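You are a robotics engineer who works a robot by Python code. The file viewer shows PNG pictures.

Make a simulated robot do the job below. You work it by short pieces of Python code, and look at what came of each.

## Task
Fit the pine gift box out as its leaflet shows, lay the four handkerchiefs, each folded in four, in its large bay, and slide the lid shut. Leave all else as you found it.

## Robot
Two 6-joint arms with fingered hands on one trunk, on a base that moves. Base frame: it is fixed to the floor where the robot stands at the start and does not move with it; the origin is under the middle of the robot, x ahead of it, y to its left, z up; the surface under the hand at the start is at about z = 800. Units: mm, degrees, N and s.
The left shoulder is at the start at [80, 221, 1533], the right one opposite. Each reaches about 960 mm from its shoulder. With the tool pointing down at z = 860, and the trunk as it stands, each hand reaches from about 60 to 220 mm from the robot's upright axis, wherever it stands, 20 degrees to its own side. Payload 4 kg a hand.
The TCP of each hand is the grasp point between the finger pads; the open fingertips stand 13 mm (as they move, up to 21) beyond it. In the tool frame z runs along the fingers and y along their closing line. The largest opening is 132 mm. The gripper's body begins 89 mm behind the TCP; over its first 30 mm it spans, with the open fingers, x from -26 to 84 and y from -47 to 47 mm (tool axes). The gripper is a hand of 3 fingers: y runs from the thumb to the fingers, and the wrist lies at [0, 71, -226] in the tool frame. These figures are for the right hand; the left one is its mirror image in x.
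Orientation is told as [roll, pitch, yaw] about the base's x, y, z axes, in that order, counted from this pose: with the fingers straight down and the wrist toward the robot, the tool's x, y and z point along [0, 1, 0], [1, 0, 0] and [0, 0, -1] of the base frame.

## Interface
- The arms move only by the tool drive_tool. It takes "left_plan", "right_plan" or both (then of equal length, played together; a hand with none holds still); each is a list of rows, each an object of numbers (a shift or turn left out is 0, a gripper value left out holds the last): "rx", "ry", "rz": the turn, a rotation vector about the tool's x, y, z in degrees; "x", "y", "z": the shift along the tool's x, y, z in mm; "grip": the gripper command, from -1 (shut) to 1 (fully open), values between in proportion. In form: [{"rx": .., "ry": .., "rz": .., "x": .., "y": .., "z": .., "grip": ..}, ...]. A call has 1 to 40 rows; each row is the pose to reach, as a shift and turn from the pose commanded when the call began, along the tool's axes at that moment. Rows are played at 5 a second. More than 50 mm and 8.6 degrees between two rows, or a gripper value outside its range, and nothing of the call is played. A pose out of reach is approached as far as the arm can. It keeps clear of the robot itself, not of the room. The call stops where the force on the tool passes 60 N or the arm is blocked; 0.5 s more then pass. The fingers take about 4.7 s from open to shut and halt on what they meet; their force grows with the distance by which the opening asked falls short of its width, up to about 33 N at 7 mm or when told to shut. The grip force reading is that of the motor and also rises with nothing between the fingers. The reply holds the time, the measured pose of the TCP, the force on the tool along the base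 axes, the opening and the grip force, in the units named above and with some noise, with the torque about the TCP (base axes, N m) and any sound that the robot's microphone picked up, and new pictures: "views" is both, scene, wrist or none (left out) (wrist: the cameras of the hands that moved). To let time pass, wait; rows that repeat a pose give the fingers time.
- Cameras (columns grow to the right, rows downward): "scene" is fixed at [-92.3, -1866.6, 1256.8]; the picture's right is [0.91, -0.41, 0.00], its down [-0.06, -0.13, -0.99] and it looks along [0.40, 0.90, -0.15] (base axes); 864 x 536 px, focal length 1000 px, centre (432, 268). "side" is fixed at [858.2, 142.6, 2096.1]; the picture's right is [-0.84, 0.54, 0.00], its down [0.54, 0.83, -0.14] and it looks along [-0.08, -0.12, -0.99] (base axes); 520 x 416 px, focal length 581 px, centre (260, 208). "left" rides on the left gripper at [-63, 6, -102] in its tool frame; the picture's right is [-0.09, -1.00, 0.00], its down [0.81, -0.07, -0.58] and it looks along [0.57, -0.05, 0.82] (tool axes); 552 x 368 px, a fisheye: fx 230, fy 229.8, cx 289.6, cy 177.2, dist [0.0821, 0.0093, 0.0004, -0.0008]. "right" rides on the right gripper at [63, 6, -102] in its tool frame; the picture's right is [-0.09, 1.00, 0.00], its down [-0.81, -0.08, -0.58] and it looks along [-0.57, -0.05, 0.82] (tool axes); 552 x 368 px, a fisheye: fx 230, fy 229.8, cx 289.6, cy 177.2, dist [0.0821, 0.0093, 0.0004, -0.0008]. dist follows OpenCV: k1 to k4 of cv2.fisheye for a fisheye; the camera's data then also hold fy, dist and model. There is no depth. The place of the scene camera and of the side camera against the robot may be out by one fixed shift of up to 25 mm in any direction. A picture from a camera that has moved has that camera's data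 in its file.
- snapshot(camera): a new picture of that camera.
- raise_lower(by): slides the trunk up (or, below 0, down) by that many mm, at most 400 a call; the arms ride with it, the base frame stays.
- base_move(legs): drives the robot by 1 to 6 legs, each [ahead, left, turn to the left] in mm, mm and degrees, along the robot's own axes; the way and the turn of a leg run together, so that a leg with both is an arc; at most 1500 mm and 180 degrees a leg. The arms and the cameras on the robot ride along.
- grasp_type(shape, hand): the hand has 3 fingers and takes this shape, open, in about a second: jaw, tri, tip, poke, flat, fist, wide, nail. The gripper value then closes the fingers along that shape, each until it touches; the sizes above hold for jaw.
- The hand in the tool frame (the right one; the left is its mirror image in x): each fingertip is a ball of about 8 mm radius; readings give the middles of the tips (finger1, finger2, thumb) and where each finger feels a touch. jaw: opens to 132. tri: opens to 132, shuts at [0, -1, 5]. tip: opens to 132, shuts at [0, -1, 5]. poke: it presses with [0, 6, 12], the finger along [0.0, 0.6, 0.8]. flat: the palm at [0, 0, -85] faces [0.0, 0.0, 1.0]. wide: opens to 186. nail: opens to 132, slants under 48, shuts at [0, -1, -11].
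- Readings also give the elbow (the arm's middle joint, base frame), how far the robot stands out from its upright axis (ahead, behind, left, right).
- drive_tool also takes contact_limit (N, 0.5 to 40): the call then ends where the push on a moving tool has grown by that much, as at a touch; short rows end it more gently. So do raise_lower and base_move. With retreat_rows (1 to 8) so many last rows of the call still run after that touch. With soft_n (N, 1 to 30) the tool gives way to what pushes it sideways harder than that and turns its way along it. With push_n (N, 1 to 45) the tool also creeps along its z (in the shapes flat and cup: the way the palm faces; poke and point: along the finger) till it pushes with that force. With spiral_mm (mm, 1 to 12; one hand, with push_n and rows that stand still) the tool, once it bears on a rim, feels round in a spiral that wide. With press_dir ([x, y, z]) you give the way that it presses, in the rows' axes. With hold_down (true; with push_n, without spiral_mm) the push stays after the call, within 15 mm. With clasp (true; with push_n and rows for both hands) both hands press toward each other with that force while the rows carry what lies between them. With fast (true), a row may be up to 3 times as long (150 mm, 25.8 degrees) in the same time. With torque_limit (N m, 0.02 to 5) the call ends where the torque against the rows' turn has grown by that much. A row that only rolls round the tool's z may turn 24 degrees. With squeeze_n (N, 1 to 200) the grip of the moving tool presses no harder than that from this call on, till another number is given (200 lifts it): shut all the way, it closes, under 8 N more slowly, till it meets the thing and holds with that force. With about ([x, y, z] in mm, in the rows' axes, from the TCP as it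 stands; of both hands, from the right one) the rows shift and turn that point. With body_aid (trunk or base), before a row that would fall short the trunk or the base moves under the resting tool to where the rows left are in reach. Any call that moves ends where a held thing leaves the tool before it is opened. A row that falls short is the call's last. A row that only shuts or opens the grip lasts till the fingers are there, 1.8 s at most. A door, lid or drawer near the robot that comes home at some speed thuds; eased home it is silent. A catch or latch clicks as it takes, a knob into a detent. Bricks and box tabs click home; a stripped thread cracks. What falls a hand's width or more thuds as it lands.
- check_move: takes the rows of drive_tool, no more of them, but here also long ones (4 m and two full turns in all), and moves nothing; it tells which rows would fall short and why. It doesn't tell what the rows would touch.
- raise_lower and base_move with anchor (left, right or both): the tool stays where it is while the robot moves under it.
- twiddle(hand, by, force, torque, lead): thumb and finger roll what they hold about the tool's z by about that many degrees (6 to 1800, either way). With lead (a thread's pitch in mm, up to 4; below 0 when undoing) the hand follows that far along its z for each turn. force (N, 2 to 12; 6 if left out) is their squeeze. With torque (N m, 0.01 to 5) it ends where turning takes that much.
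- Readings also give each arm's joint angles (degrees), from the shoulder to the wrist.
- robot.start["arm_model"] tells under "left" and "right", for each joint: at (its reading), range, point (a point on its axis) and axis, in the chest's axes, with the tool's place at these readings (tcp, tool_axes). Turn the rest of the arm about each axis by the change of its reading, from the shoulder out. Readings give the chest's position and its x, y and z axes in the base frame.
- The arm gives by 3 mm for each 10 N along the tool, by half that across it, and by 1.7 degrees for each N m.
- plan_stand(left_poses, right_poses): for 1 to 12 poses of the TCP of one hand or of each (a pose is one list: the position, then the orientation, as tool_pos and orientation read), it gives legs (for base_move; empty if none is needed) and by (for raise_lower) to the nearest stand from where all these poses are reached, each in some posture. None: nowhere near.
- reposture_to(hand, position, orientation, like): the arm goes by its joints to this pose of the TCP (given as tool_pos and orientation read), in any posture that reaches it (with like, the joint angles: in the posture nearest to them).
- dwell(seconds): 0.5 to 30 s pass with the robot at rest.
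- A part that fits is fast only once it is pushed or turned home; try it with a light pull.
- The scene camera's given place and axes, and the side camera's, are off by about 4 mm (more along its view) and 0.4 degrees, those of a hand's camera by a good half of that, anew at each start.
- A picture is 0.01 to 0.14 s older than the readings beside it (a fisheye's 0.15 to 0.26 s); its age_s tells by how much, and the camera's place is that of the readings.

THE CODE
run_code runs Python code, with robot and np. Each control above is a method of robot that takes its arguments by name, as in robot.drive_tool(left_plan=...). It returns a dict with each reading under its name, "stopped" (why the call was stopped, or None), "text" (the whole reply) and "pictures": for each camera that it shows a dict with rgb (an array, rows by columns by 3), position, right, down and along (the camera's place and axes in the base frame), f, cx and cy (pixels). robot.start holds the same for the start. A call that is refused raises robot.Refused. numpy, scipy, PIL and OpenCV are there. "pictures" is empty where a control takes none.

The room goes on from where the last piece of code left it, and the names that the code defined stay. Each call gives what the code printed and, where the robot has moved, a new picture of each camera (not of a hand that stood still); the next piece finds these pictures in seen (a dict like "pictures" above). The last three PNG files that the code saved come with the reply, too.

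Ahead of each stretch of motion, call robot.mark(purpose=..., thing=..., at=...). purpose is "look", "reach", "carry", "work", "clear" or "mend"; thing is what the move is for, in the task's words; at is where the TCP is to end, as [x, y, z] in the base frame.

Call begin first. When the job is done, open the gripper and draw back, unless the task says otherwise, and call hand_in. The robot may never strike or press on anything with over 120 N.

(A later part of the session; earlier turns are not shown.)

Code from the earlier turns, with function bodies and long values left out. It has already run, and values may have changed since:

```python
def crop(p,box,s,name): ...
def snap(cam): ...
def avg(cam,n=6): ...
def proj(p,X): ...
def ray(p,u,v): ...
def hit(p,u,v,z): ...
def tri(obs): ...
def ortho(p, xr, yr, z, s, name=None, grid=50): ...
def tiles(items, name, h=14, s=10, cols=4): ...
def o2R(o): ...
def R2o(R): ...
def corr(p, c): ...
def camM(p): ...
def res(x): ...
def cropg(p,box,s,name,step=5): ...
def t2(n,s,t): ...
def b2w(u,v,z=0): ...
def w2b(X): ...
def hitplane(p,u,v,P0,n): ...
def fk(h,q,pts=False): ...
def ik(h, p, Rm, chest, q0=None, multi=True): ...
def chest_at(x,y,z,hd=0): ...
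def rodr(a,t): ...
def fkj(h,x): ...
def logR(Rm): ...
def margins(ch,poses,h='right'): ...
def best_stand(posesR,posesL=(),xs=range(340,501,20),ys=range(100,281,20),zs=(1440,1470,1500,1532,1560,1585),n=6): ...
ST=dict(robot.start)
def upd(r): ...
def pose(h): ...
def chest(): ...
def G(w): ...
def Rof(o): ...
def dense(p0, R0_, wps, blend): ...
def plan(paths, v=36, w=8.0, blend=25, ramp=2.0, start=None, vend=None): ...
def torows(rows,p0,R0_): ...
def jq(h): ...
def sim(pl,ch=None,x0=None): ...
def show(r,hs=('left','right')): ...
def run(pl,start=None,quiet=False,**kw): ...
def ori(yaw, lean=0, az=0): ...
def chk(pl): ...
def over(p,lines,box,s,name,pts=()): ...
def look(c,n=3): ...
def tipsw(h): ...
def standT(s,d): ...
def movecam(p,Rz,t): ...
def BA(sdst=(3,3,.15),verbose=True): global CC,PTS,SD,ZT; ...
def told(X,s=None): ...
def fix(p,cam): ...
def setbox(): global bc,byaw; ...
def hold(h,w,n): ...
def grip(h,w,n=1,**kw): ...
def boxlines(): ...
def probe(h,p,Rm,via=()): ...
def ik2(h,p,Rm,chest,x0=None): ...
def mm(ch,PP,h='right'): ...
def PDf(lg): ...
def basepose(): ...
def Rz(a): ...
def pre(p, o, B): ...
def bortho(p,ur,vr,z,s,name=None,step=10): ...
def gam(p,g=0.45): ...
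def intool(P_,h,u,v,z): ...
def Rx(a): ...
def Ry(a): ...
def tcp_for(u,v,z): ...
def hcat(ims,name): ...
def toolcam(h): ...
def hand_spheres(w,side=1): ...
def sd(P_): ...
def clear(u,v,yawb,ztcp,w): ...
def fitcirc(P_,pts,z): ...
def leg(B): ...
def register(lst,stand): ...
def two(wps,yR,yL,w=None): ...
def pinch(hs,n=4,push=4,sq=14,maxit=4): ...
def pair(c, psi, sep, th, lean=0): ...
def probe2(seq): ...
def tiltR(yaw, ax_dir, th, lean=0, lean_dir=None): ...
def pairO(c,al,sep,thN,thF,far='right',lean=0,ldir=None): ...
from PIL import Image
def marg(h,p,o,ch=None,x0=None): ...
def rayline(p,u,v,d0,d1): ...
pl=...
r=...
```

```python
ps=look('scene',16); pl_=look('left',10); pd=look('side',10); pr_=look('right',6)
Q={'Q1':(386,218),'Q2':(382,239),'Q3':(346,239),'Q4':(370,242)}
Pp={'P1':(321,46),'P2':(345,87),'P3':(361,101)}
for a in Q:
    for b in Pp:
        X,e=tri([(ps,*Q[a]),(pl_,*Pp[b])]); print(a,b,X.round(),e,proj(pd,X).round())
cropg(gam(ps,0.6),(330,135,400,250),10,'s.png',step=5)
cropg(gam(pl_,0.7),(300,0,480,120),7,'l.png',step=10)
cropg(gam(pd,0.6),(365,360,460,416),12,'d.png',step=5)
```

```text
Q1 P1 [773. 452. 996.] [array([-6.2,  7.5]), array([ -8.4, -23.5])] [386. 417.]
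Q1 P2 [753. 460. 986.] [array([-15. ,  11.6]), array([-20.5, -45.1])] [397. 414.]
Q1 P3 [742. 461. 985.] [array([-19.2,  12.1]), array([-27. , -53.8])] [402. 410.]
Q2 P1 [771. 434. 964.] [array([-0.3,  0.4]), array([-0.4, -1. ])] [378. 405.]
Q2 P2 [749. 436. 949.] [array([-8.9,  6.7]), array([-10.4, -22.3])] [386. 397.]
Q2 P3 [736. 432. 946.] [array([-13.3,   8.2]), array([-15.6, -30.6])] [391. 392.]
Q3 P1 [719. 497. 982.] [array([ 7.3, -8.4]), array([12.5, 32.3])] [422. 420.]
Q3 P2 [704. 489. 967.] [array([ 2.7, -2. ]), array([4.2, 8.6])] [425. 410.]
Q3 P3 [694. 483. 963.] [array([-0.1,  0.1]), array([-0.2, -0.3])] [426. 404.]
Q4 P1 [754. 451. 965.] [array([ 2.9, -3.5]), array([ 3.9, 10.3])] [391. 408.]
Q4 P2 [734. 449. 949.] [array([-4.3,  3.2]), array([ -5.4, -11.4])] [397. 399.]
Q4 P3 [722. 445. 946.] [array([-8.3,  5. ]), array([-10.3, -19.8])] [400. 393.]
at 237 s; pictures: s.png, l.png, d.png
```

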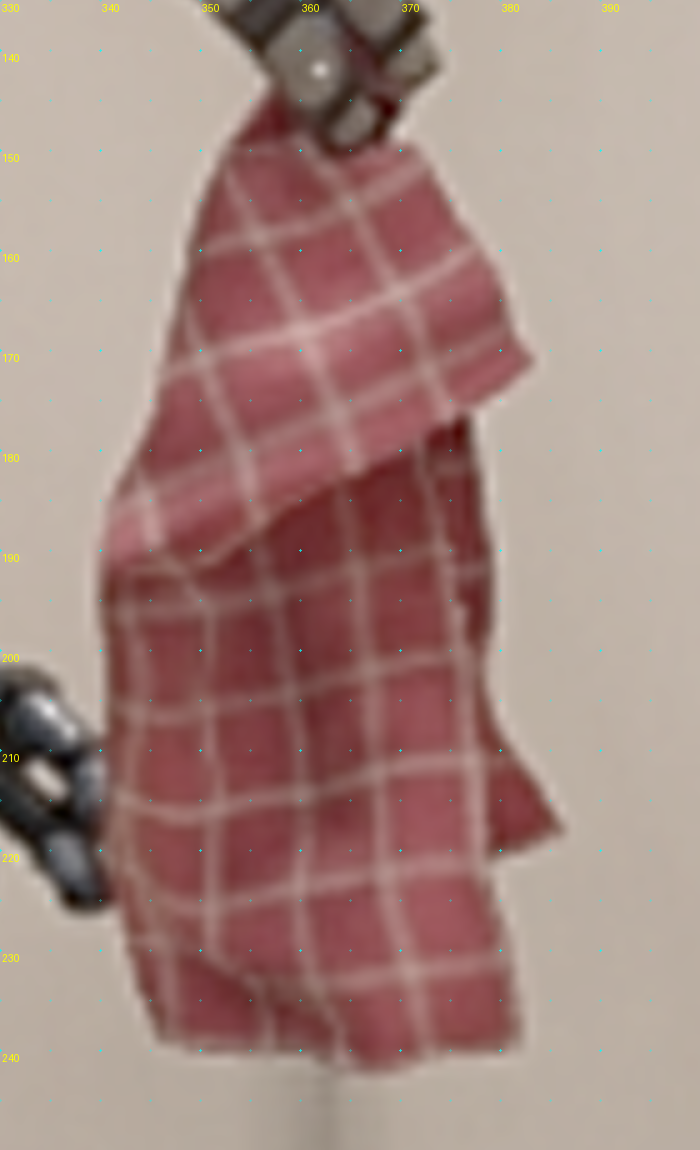

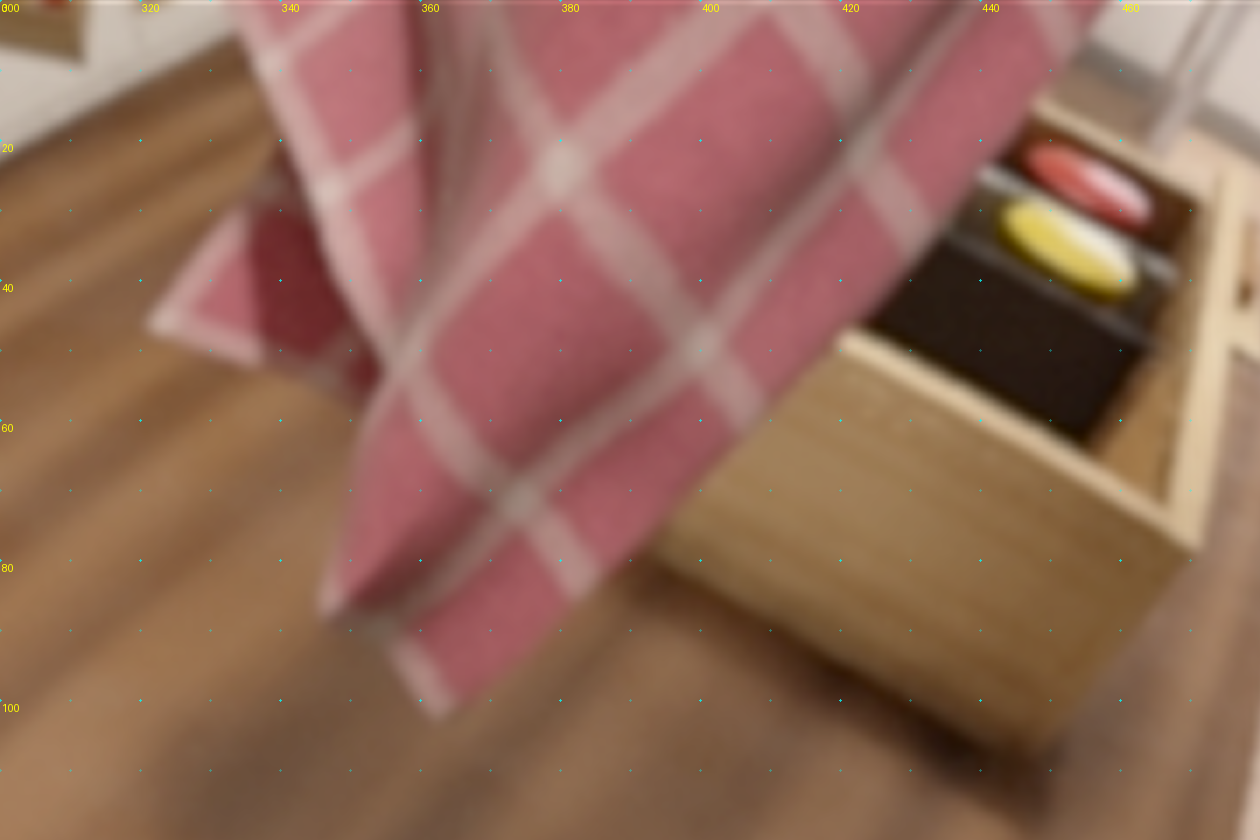

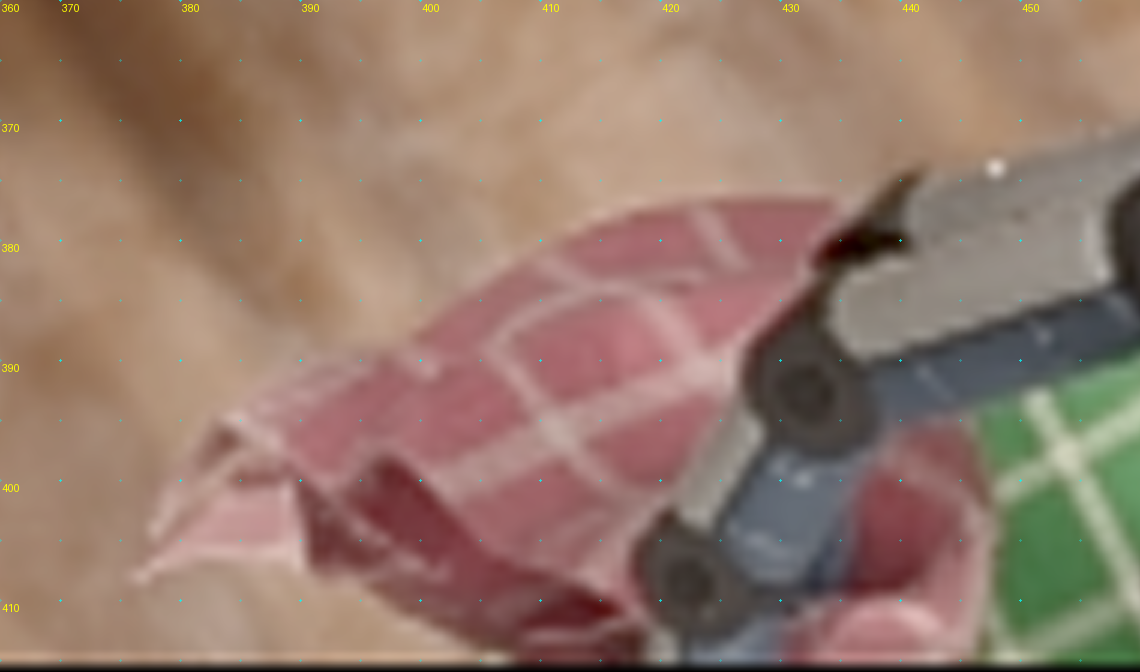

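```python
pl=plan({'right':[((695,450,1058),ori(-97,34,8),None),((690,440,1020),ori(-97,32,10),None),((668,380,945),ori(-97,26,20),None),((640,300,885),ori(-97,20,35),None)],
         'left':[((700,610,985),ori(55,40,-45),32),((705,605,975),ori(68,30,-42),32),((712,560,940),ori(88,15,-40),32),((712,470,890),ori(110),32)]},v=[26,12,14,16],w=7,blend=[15,15,15])
if chk(pl):
    robot.mark(purpose='mend',thing='pink handkerchief',at=[640,300,885])
    r=run(pl)
    pl_=look('left',6); pd=look('side',6)
    ortho(gam(pl_,0.7),(600,820),(320,540),803,4.5,'l.png',grid=20)
    ortho(gam(pd,0.7),(540,840),(180,560),802,3,'d.png')
```

```text
right 25 rows; margins [6, 8, 9, 8, 8, 8, 8, 7, 7, 7, 7, 6, 6, 6, 6, 6, 6, 6, 6, 5, 4, 3, 3, 3, 3] end [ 20. -20.  92.  56. -81.  57.] max dj 4
left 25 rows; margins [6, 7, 8, 9, 10, 11, 12, 13, 14, 15, 16, 17, 18, 19, 19, 20, 21, 22, 23, 24, 26, 28, 30, 31, 32] end [-28.  -0.  80.  33. -53. 124.] max dj 7
every row is in reach
t 242.5 stopped: None
  right [639.8, 299.1, 884.9] [15.3, 12.9, -95.6] F [0.0, -2.8, -1.8] T [0.46, -0.09, 0.09] w 0.0 gf 13.9
  left [712.7, 469.3, 890.2] [-0.1, 0.1, 110.3] F [0.3, 0.2, 0.1] T [-0.05, 0.05, -0.01] w 31.0 gf 0.1
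   | left joints allow a turn about the tool's z of: [320.0, -30.0]
   | right joints allow a turn about the tool's z of: [80.0, -250.0]
at 243 s; pictures: scene, right, left, side, l.png, d.png
```

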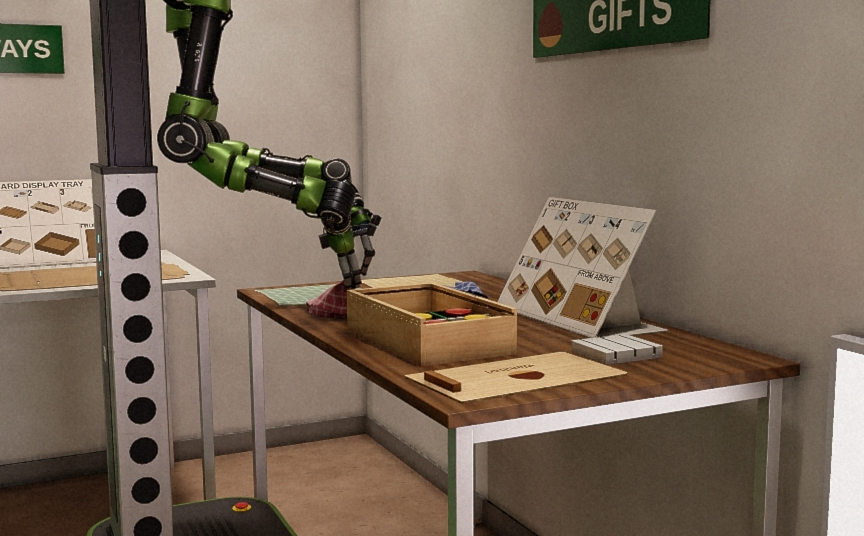

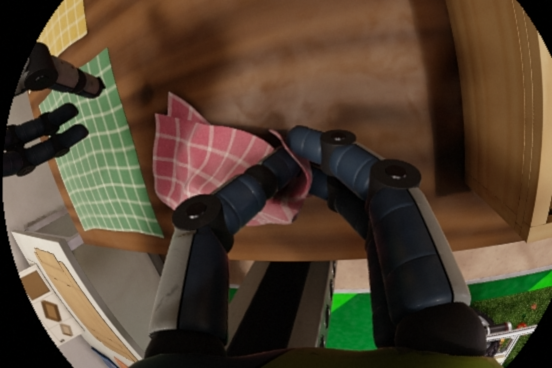

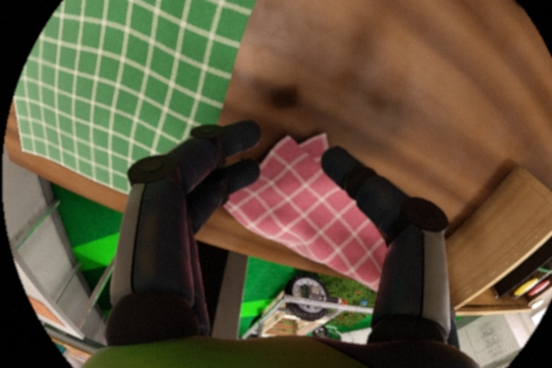

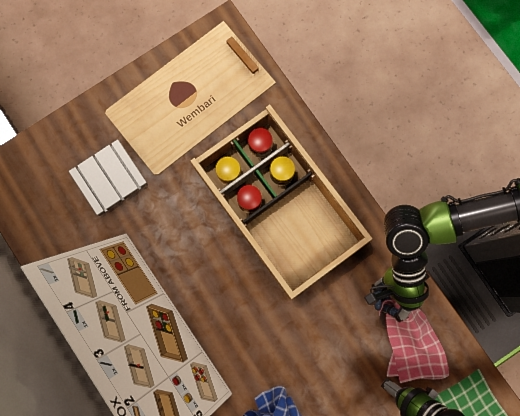

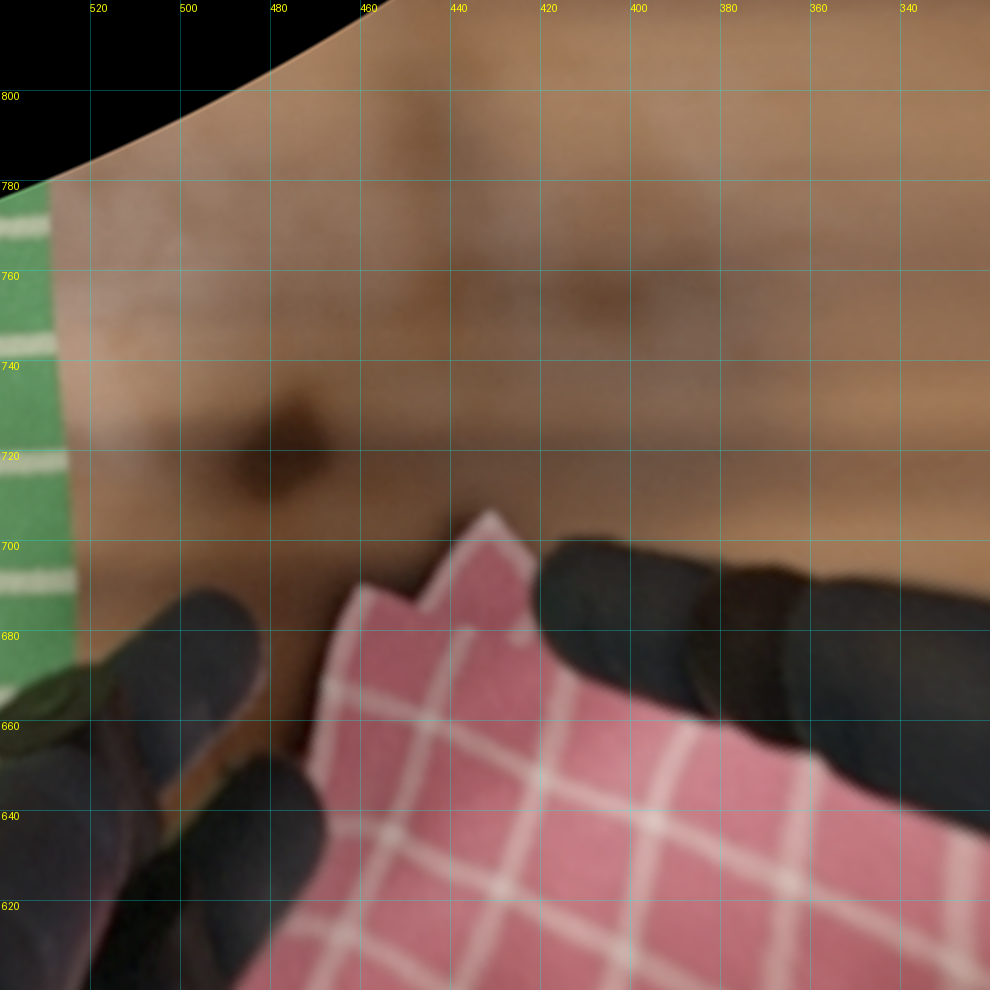

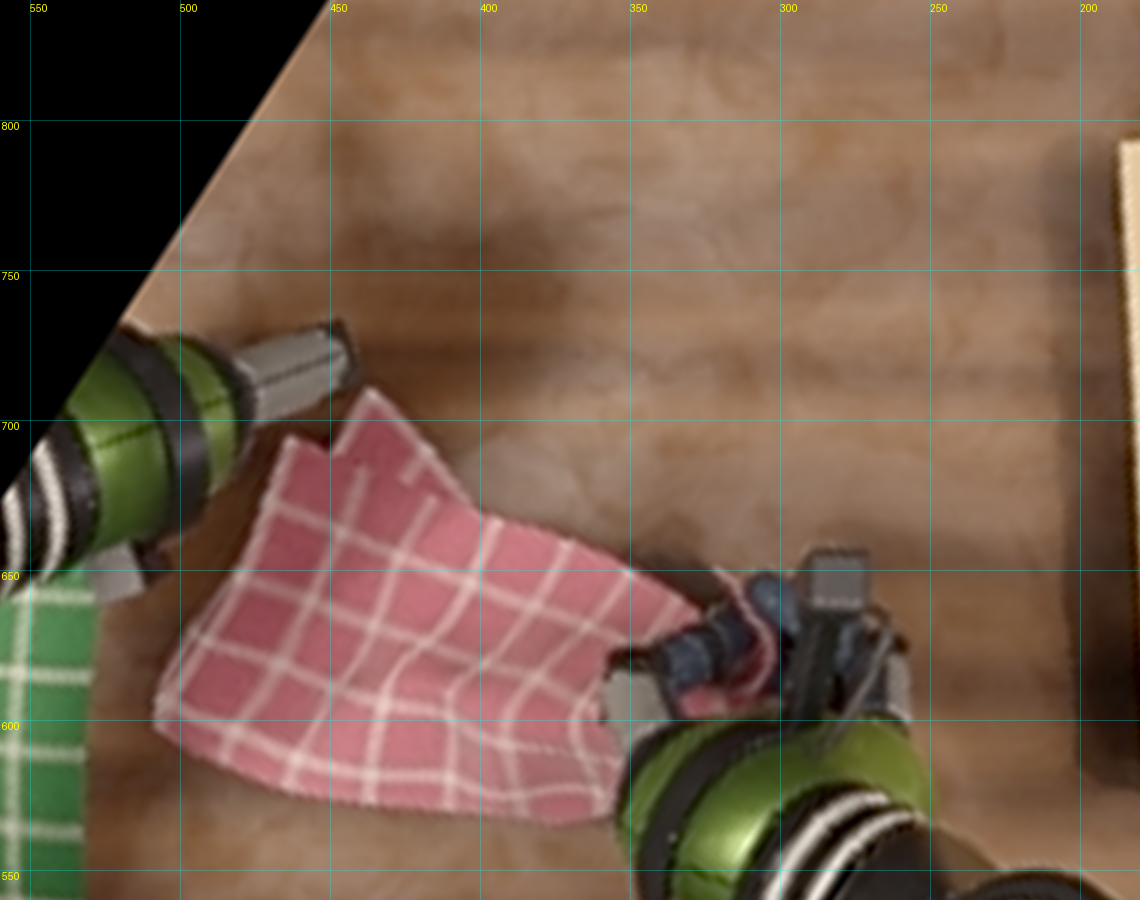

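```python
pl=plan({'left':[((692,423,850),ori(42),20)]},v=14,w=8)
if chk(pl):
    robot.mark(purpose='mend',thing='pink handkerchief',at=[691,422,815])
    r=run(pl)
    pl_=look('left',8); pr_=look('right',6)
    ortho(gam(pl_,0.6),(640,740),(380,480),803,9,'l.png',grid=10)
    ortho(gam(pr_,0.6),(640,740),(380,480),803,9,'r.png',grid=10)
    print(ST['left_fingertips'],tipsw('left'))
```

```text
left 11 rows; margins [32, 33, 34, 36, 38, 40, 38, 35, 32, 30, 30] end [-32.  17.  51.  39. -83.  64.] max dj 8
every row is in reach
t 245.3 stopped: None
  left [691.8, 423.0, 850.2] [-0.2, 0.1, 42.0] F [0.2, 0.5, 0.0] T [-0.08, 0.02, 0.0] w 19.8 gf 0.0
   | left joints allow a turn about the tool's z of: [260.0, -90.0]
[[-12.3, 17.0, 6.1], [12.6, 17.6, 5.5], [0.5, -19.0, 3.9]] [array([712.67, 425.21, 844.11]), array([696.45, 444.12, 844.63]), array([677.35, 410.64, 846.33])]
at 245 s; pictures: scene, left, side, l.png, r.png
```

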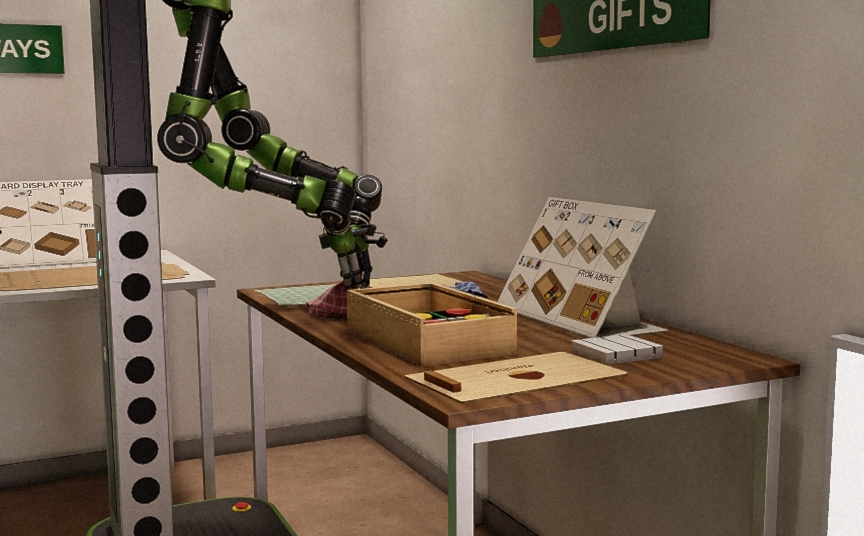

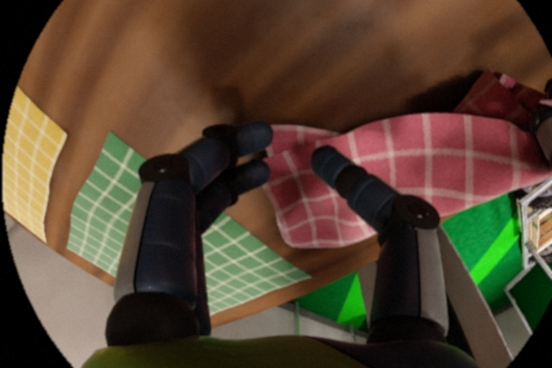

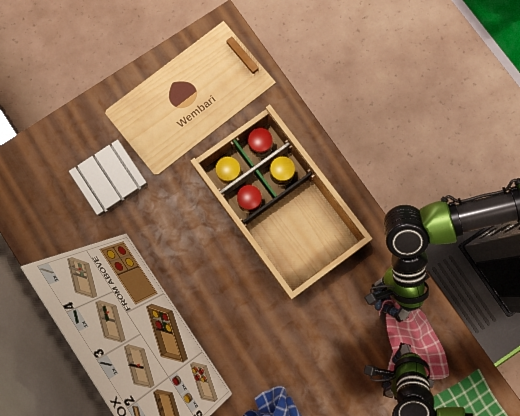

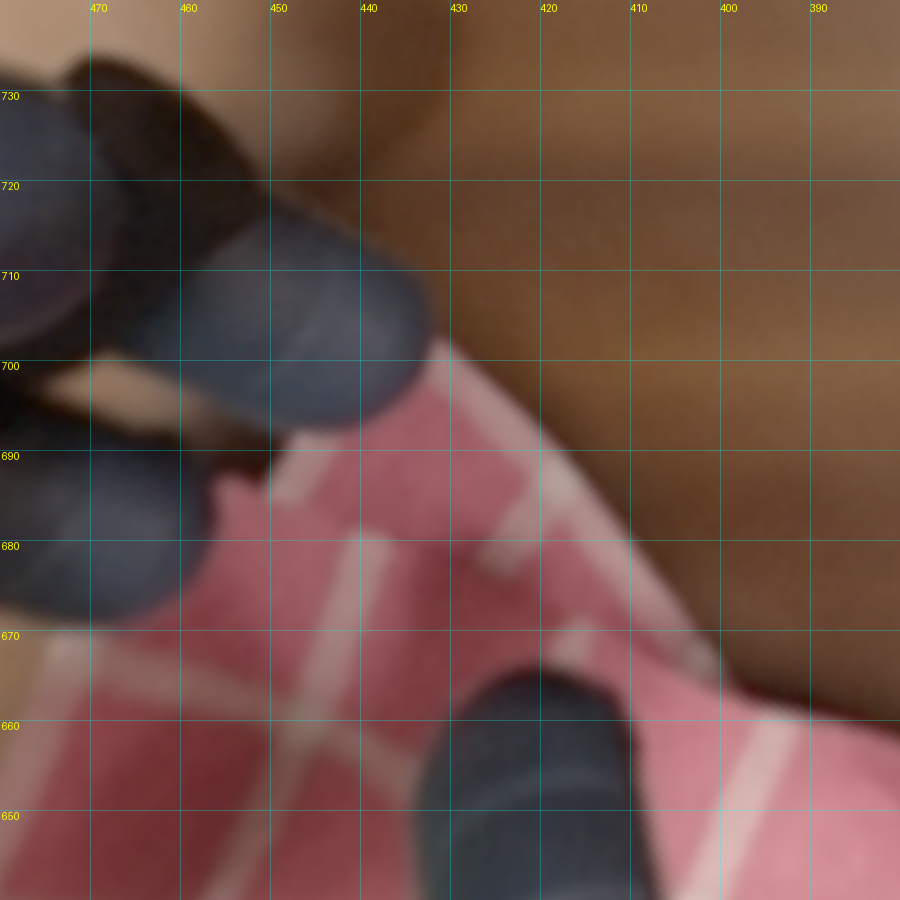

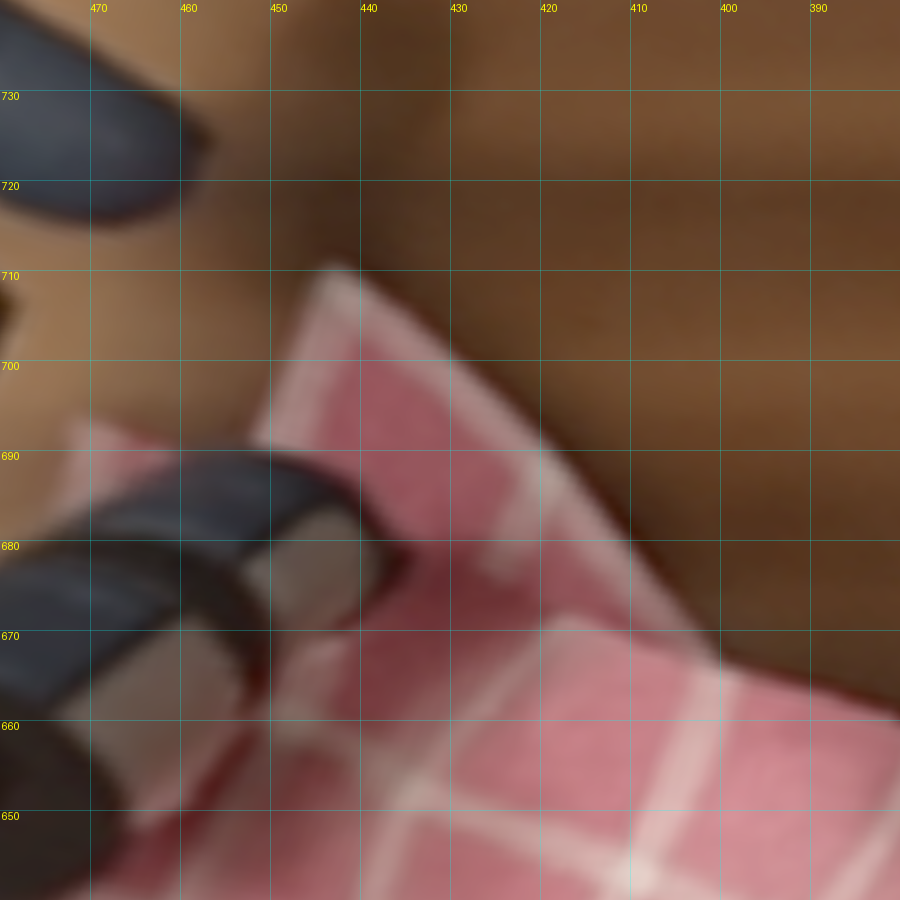

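```python
pl=plan({'left':[((690.2,423.6,819),ori(42,3,42),20)]},v=12)
r=run(pl)
r=pinch(['left'],n=5)
pl=plan({'left':[((692,424,850),ori(42,3,42),None)]},v=10)
r=run(pl)
pl_=look('left',4); pr_=look('right',4)
Image.fromarray(np.hstack([gam(pl_,0.7)['rgb'],gam(pr_,0.7)['rgb']]).astype('uint8')).resize((2208,736),Image.LANCZOS).save('w.png')
```

```text
t 246.6 stopped: None
  left [689.9, 423.3, 819.3] [0.4, -2.9, 42.0] F [0.2, -0.1, 0.2] T [0.02, 0.03, 0.0] w 19.8 gf 0.1
   | left joints allow a turn about the tool's z of: [30.0, -90.0]
t 247.9 stopped: None
  left [690.4, 423.1, 815.4] [0.3, -2.8, 41.9] F [-1.1, 0.2, 3.9] T [-0.02, 0.0, -0.02] w 20.2 gf 0.0
   | left_mean force: [-0.21, -0.08, 1.34]
   | right_mean force: [-0.18, -2.49, -1.81]
   | left joints allow a turn about the tool's z of: [30.0, -90.0]
t 250.4 stopped: None
  left [690.0, 423.4, 814.3] [0.4, -2.9, 41.9] F [0.2, 0.7, 1.8] T [-0.03, 0.03, -0.02] w 0.0 gf 14.0
   | left_mean force: [0.19, 0.27, 0.71]
   | right_mean force: [-0.24, -2.34, -1.95]
   | left joints allow a turn about the tool's z of: [30.0, -90.0]
t 252.1 stopped: None
  left [692.0, 424.1, 850.0] [0.0, -3.0, 41.9] F [-0.1, 0.3, -0.1] T [-0.04, -0.01, -0.01] w 0.0 gf 2.2
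   | left joints allow a turn about the tool's z of: [260.0, -90.0]
at 255 s; pictures: scene, left, side
```

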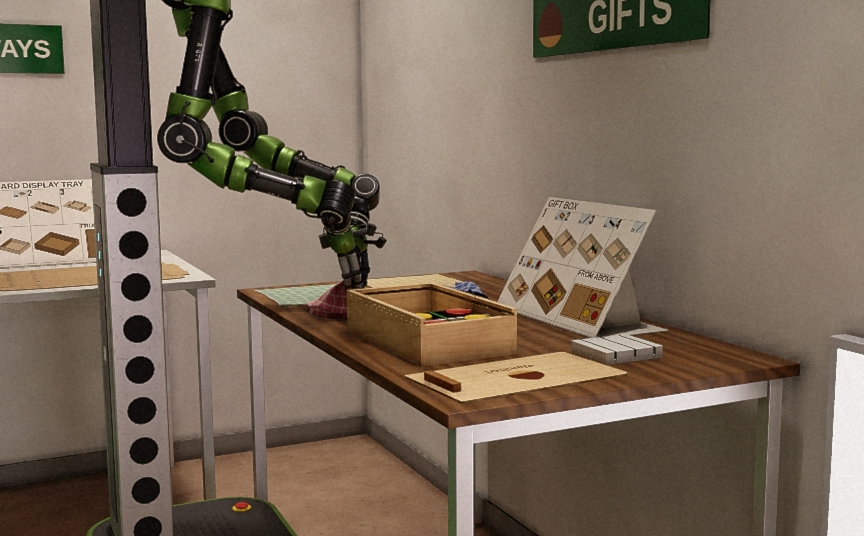

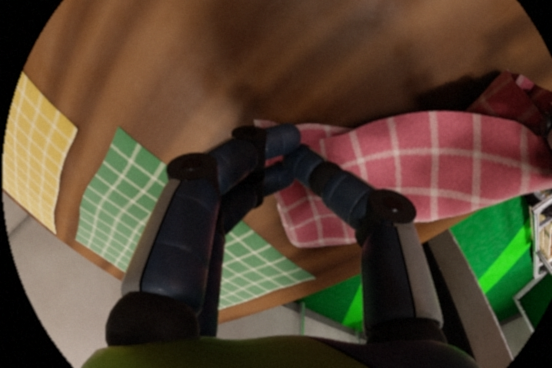

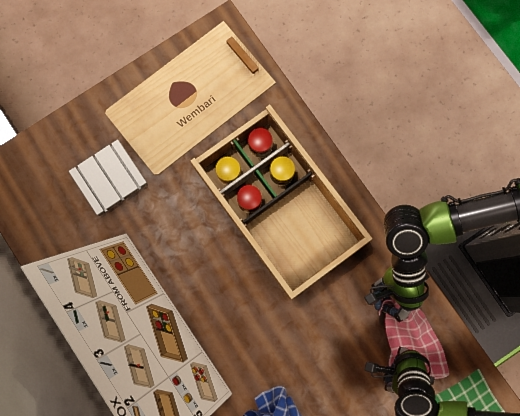

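```python
pl_=look('left',8); pr_=look('right',8)
a=ortho(gam(pl_,0.6),(640,740),(380,480),803,9,None,grid=10)
b=ortho(gam(pr_,0.6),(640,740),(380,480),803,9,None,grid=10)
hcat([a,b],'w.png')
cropg(gam(pl_,0.6),(400,40,552,230),6,'l.png',step=10)
print(ST['left_fingertips'],tipsw('left'), ST['right_fingertips'])
```

```text
[[-12.2, 4.2, 5.1], [12.0, 4.0, 5.3], [-0.3, -3.9, 2.4]] [array([703.47, 418.  , 845.13]), array([687.17, 435.88, 844.92]), array([689.4 , 421.36, 847.4 ])] [[12.4, 3.9, 5.6], [-11.6, 7.4, 5.9], [-0.2, -4.8, 4.8]]
at 262 s; pictures: w.png, l.png
```

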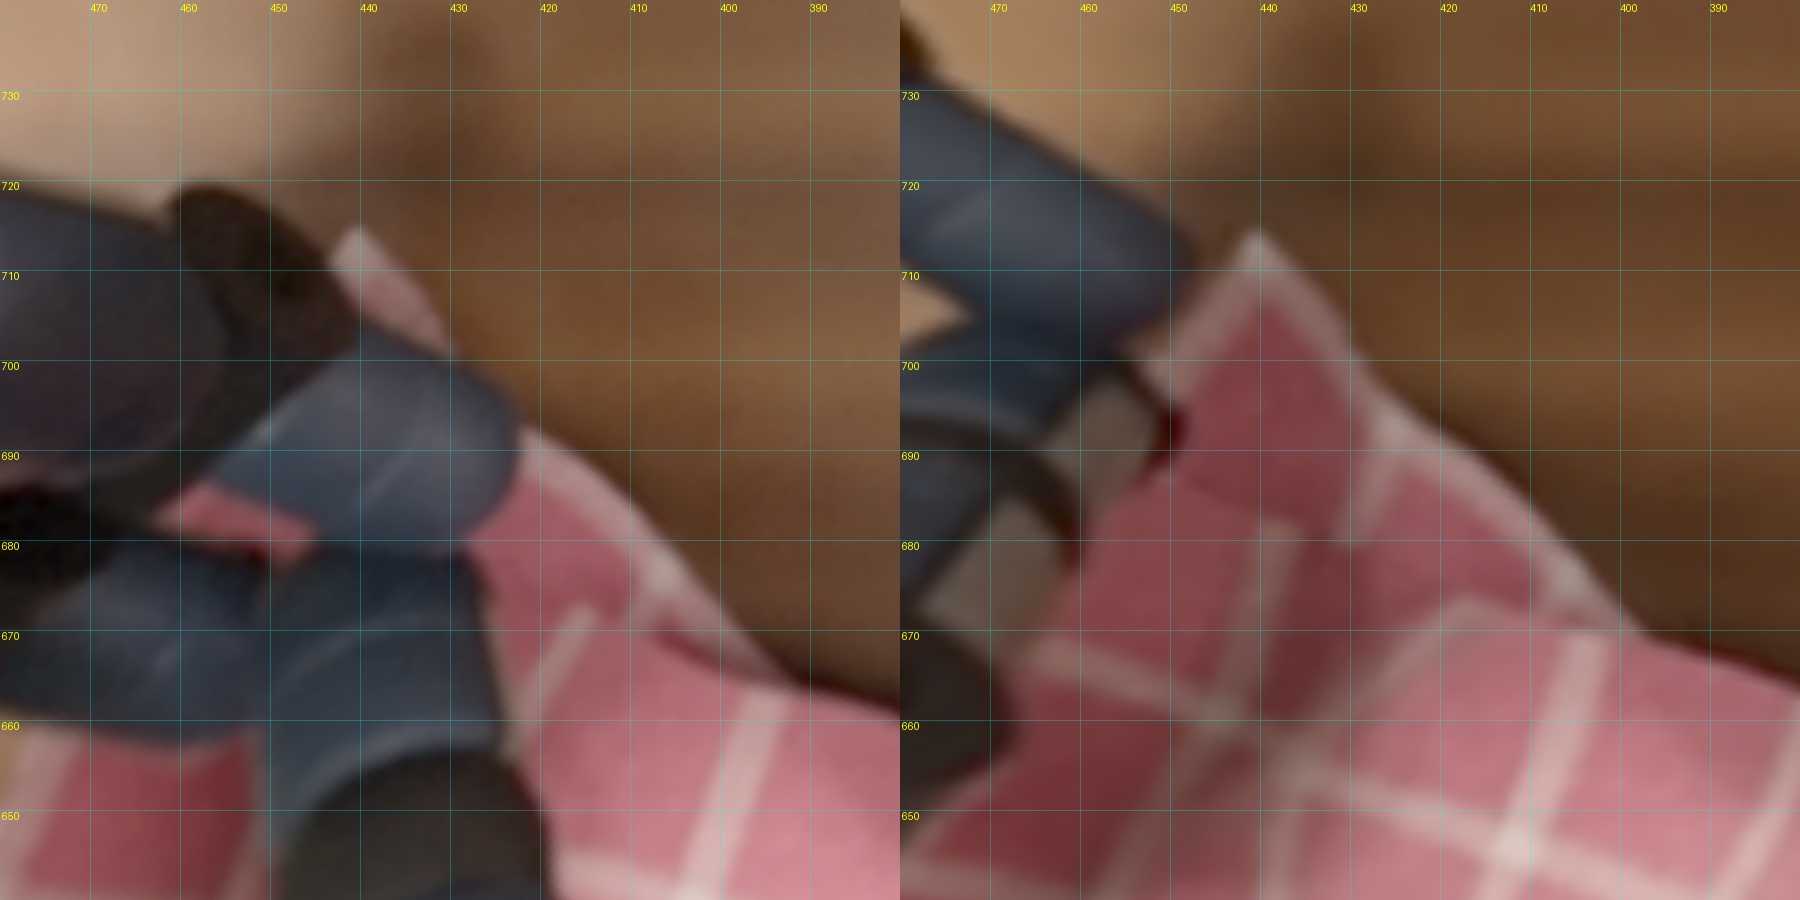

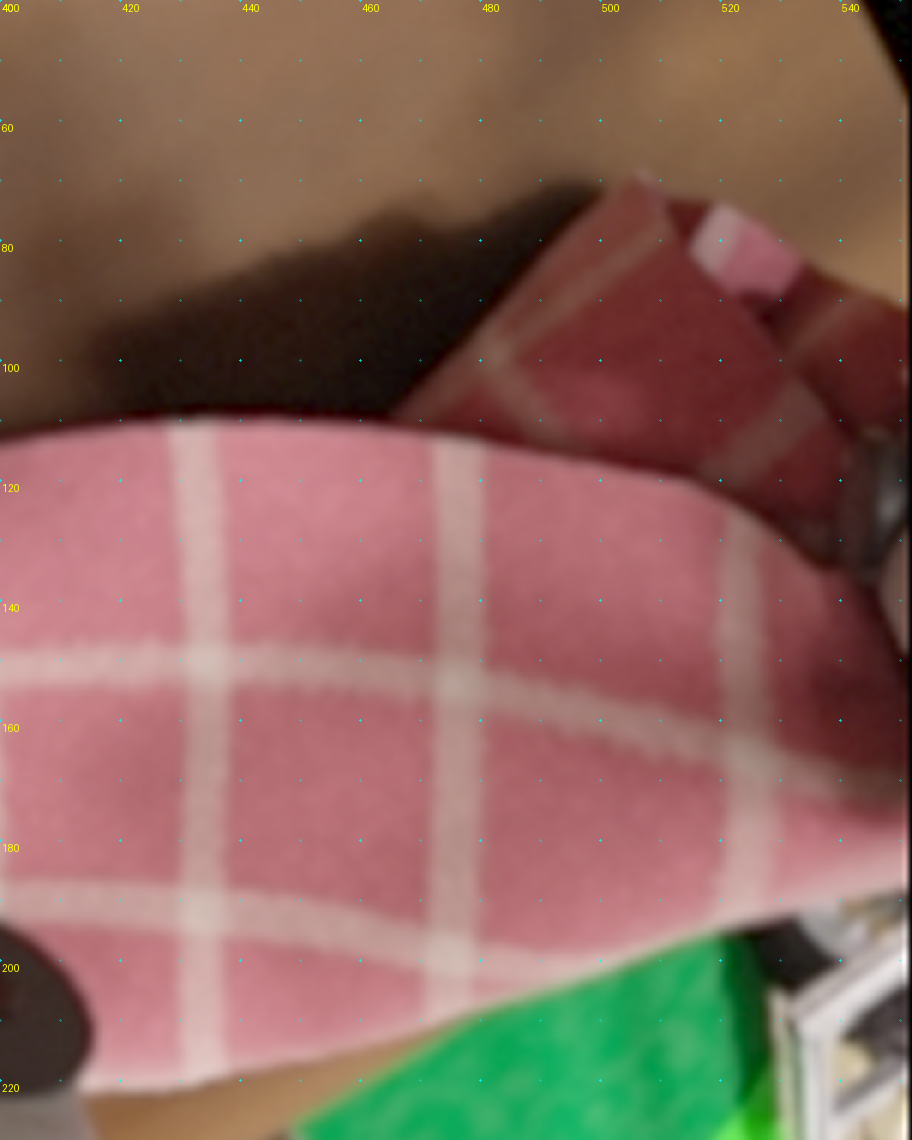

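```python
Rl=ori(42,3,42)
robot.mark(purpose='mend',thing='pink handkerchief',at=[722,440,815])
r=run(plan({'left':[((697,432,818),Rl,None)]},v=12))
p0,R0=pose('left'); d=R0.T@np.array([np.cos(np.radians(13)),np.sin(np.radians(13)),0])
rows=[{'rx':0}]*4+[{'x':float(d[0]*s),'y':float(d[1]*s)} for s in (4,10,17,23,27)]
r=upd(robot.drive_tool(left_plan=rows,push_n=3)); show(r,['left'])
p0,_=pose('left')
r=run(plan({'left':[(p0+[0,0,14],Rl,32),((713,437,848),ori(85,2,85),32)]},v=[8,8],w=7,blend=[6]))
pl_=look('left',6); pr_=look('right',6)
a=ortho(gam(pl_,0.6),(660,760),(390,490),803,9,None,grid=10)
b=ortho(gam(pr_,0.6),(660,760),(390,490),803,9,None,grid=10)
hcat([a,b],'w.png'); print(tipsw('left'))
```

```text
t 263.7 stopped: None
  left [697.1, 432.0, 817.7] [0.0, -3.0, 42.0] F [0.2, 0.4, 0.5] T [-0.06, 0.01, 0.0] w 0.0 gf 2.9
   | left joints allow a turn about the tool's z of: [30.0, -90.0]
t 266.2 stopped: None
  left [723.2, 438.3, 813.9] [0.0, -3.0, 41.9] F [-0.1, -0.5, 2.5] T [0.02, 0.06, -0.02] w 0.0 gf 13.9
   | left joints allow a turn about the tool's z of: [10.0, -90.0]
t 268.7 stopped: None
  left [713.6, 437.2, 848.3] [0.0, -2.0, 85.3] F [0.3, 0.2, 0.1] T [-0.02, 0.03, -0.02] w 32.3 gf 0.0
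   | left joints allow a turn about the tool's z of: [100.0, -50.0]
[array([726.81, 459.95, 844.33]), array([703.88, 462.93, 844.66]), array([711.46, 412.45, 843.43])]
at 269 s; pictures: scene, left, side, w.png
```

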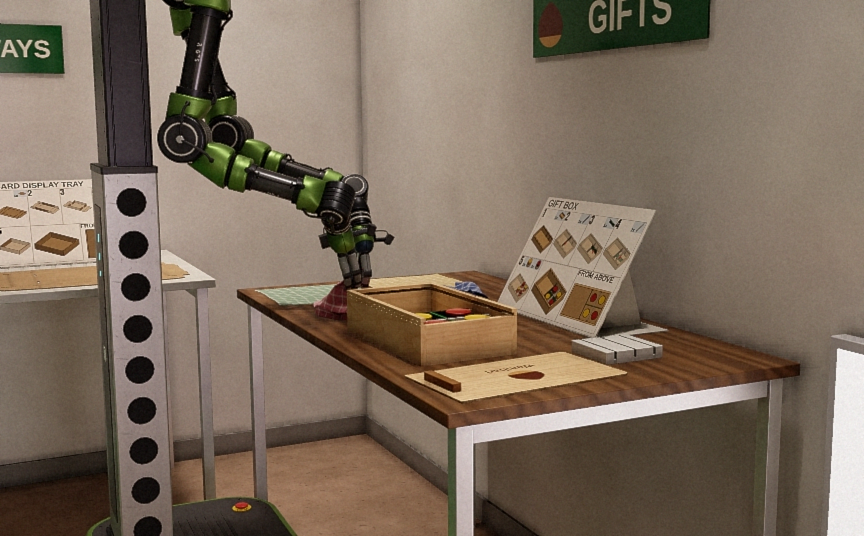

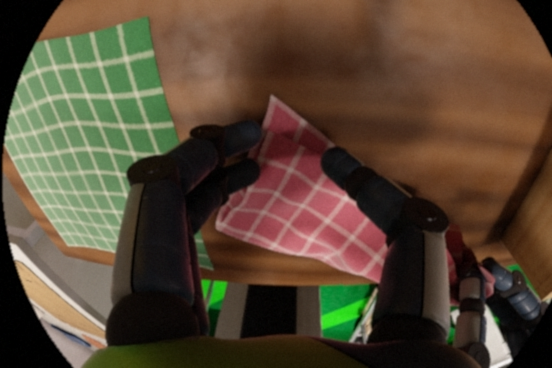

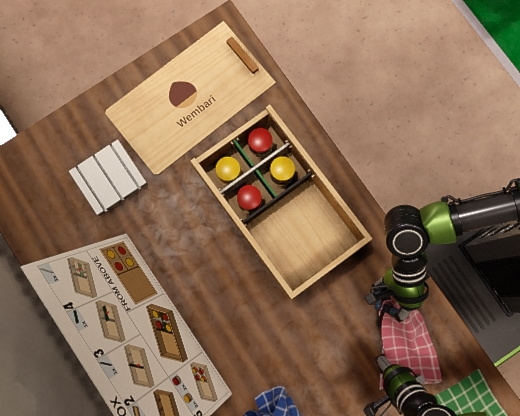

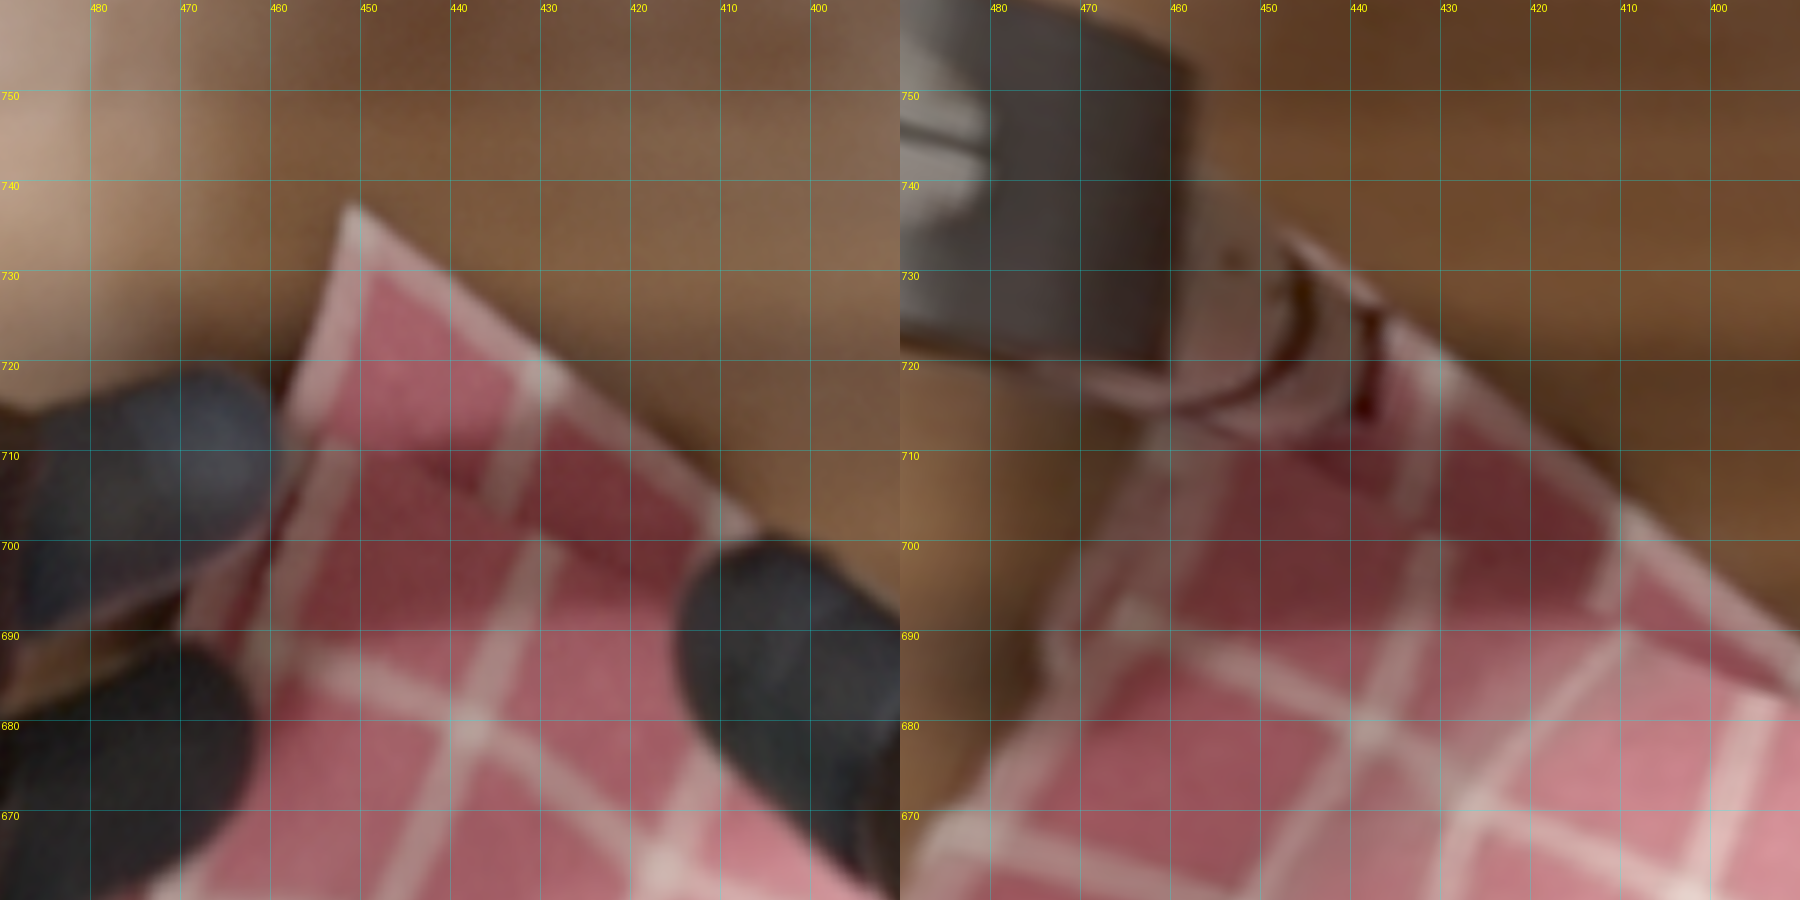

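```python
Rl=ori(43.7,3.4,-20)
robot.mark(purpose='mend',thing='pink handkerchief',at=[715,424,815])
r=run(plan({'left':[((715.3,424.1,832),Rl,28.5),((715.3,424.1,819),Rl,28.5)]},v=[10,8],w=7,blend=[5]))
print(tipsw('left'))
r=pinch(['left'],n=5,push=5)
print(ST['left_fingertips'])
r=run(plan({'left':[((718,426,850),Rl,None)]},v=10))
print(ST['left_fingertips'])
pl_=look('left',3); pr_=look('right',3)
Image.fromarray(np.hstack([gam(pl_,0.7)['rgb'],gam(pr_,0.7)['rgb']]).astype('uint8')).resize((2208,736),Image.LANCZOS).save('w.png')
```

```text
t 271.3 stopped: None
  left [715.9, 424.2, 818.8] [-3.2, -1.6, 43.6] F [0.1, 0.4, 0.2] T [-0.06, 0.01, 0.0] w 27.8 gf 0.1
   | left joints allow a turn about the tool's z of: [30.0, -80.0]
[array([740.42, 430.79, 815.49]), array([724.39, 447.9 , 812.18]), array([699.3 , 408.04, 813.56])]
t 272.7 stopped: None
  left [716.0, 423.5, 814.8] [-3.2, -1.5, 43.6] F [-1.3, 1.2, 6.6] T [-0.05, 0.1, -0.02] w 28.2 gf 0.1
   | left_mean force: [-0.24, 0.29, 3.03]
   | left_touch: [-, -, [5.0, -24.7, 13.9]]
   | right_mean force: [-0.16, -2.0, -1.9]
   | left joints allow a turn about the tool's z of: [20.0, -80.0]
t 274.9 stopped: None
  left [716.3, 423.8, 814.2] [-3.2, -1.6, 43.6] F [0.2, 0.3, 2.9] T [0.02, 0.01, -0.01] w 0.0 gf 14.5
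   | left_mean force: [-0.07, 0.28, 3.44]
   | right_mean force: [-0.85, -1.68, -2.16]
   | left joints allow a turn about the tool's z of: [20.0, -80.0]
[[-12.6, 1.0, 5.2], [12.6, 6.6, 5.0], [0.5, -3.8, 3.3]]
t 276.8 stopped: None
  left [717.4, 426.0, 849.0] [-3.2, -1.7, 43.7] F [0.3, 0.1, -0.2] T [-0.04, 0.06, -0.01] w 0.0 gf 14.1
   | left joints allow a turn about the tool's z of: [260.0, -90.0]
[[-12.6, 1.0, 5.2], [11.8, 5.6, 5.5], [0.5, -3.8, 3.3]]
at 278 s; pictures: scene, left, side
```

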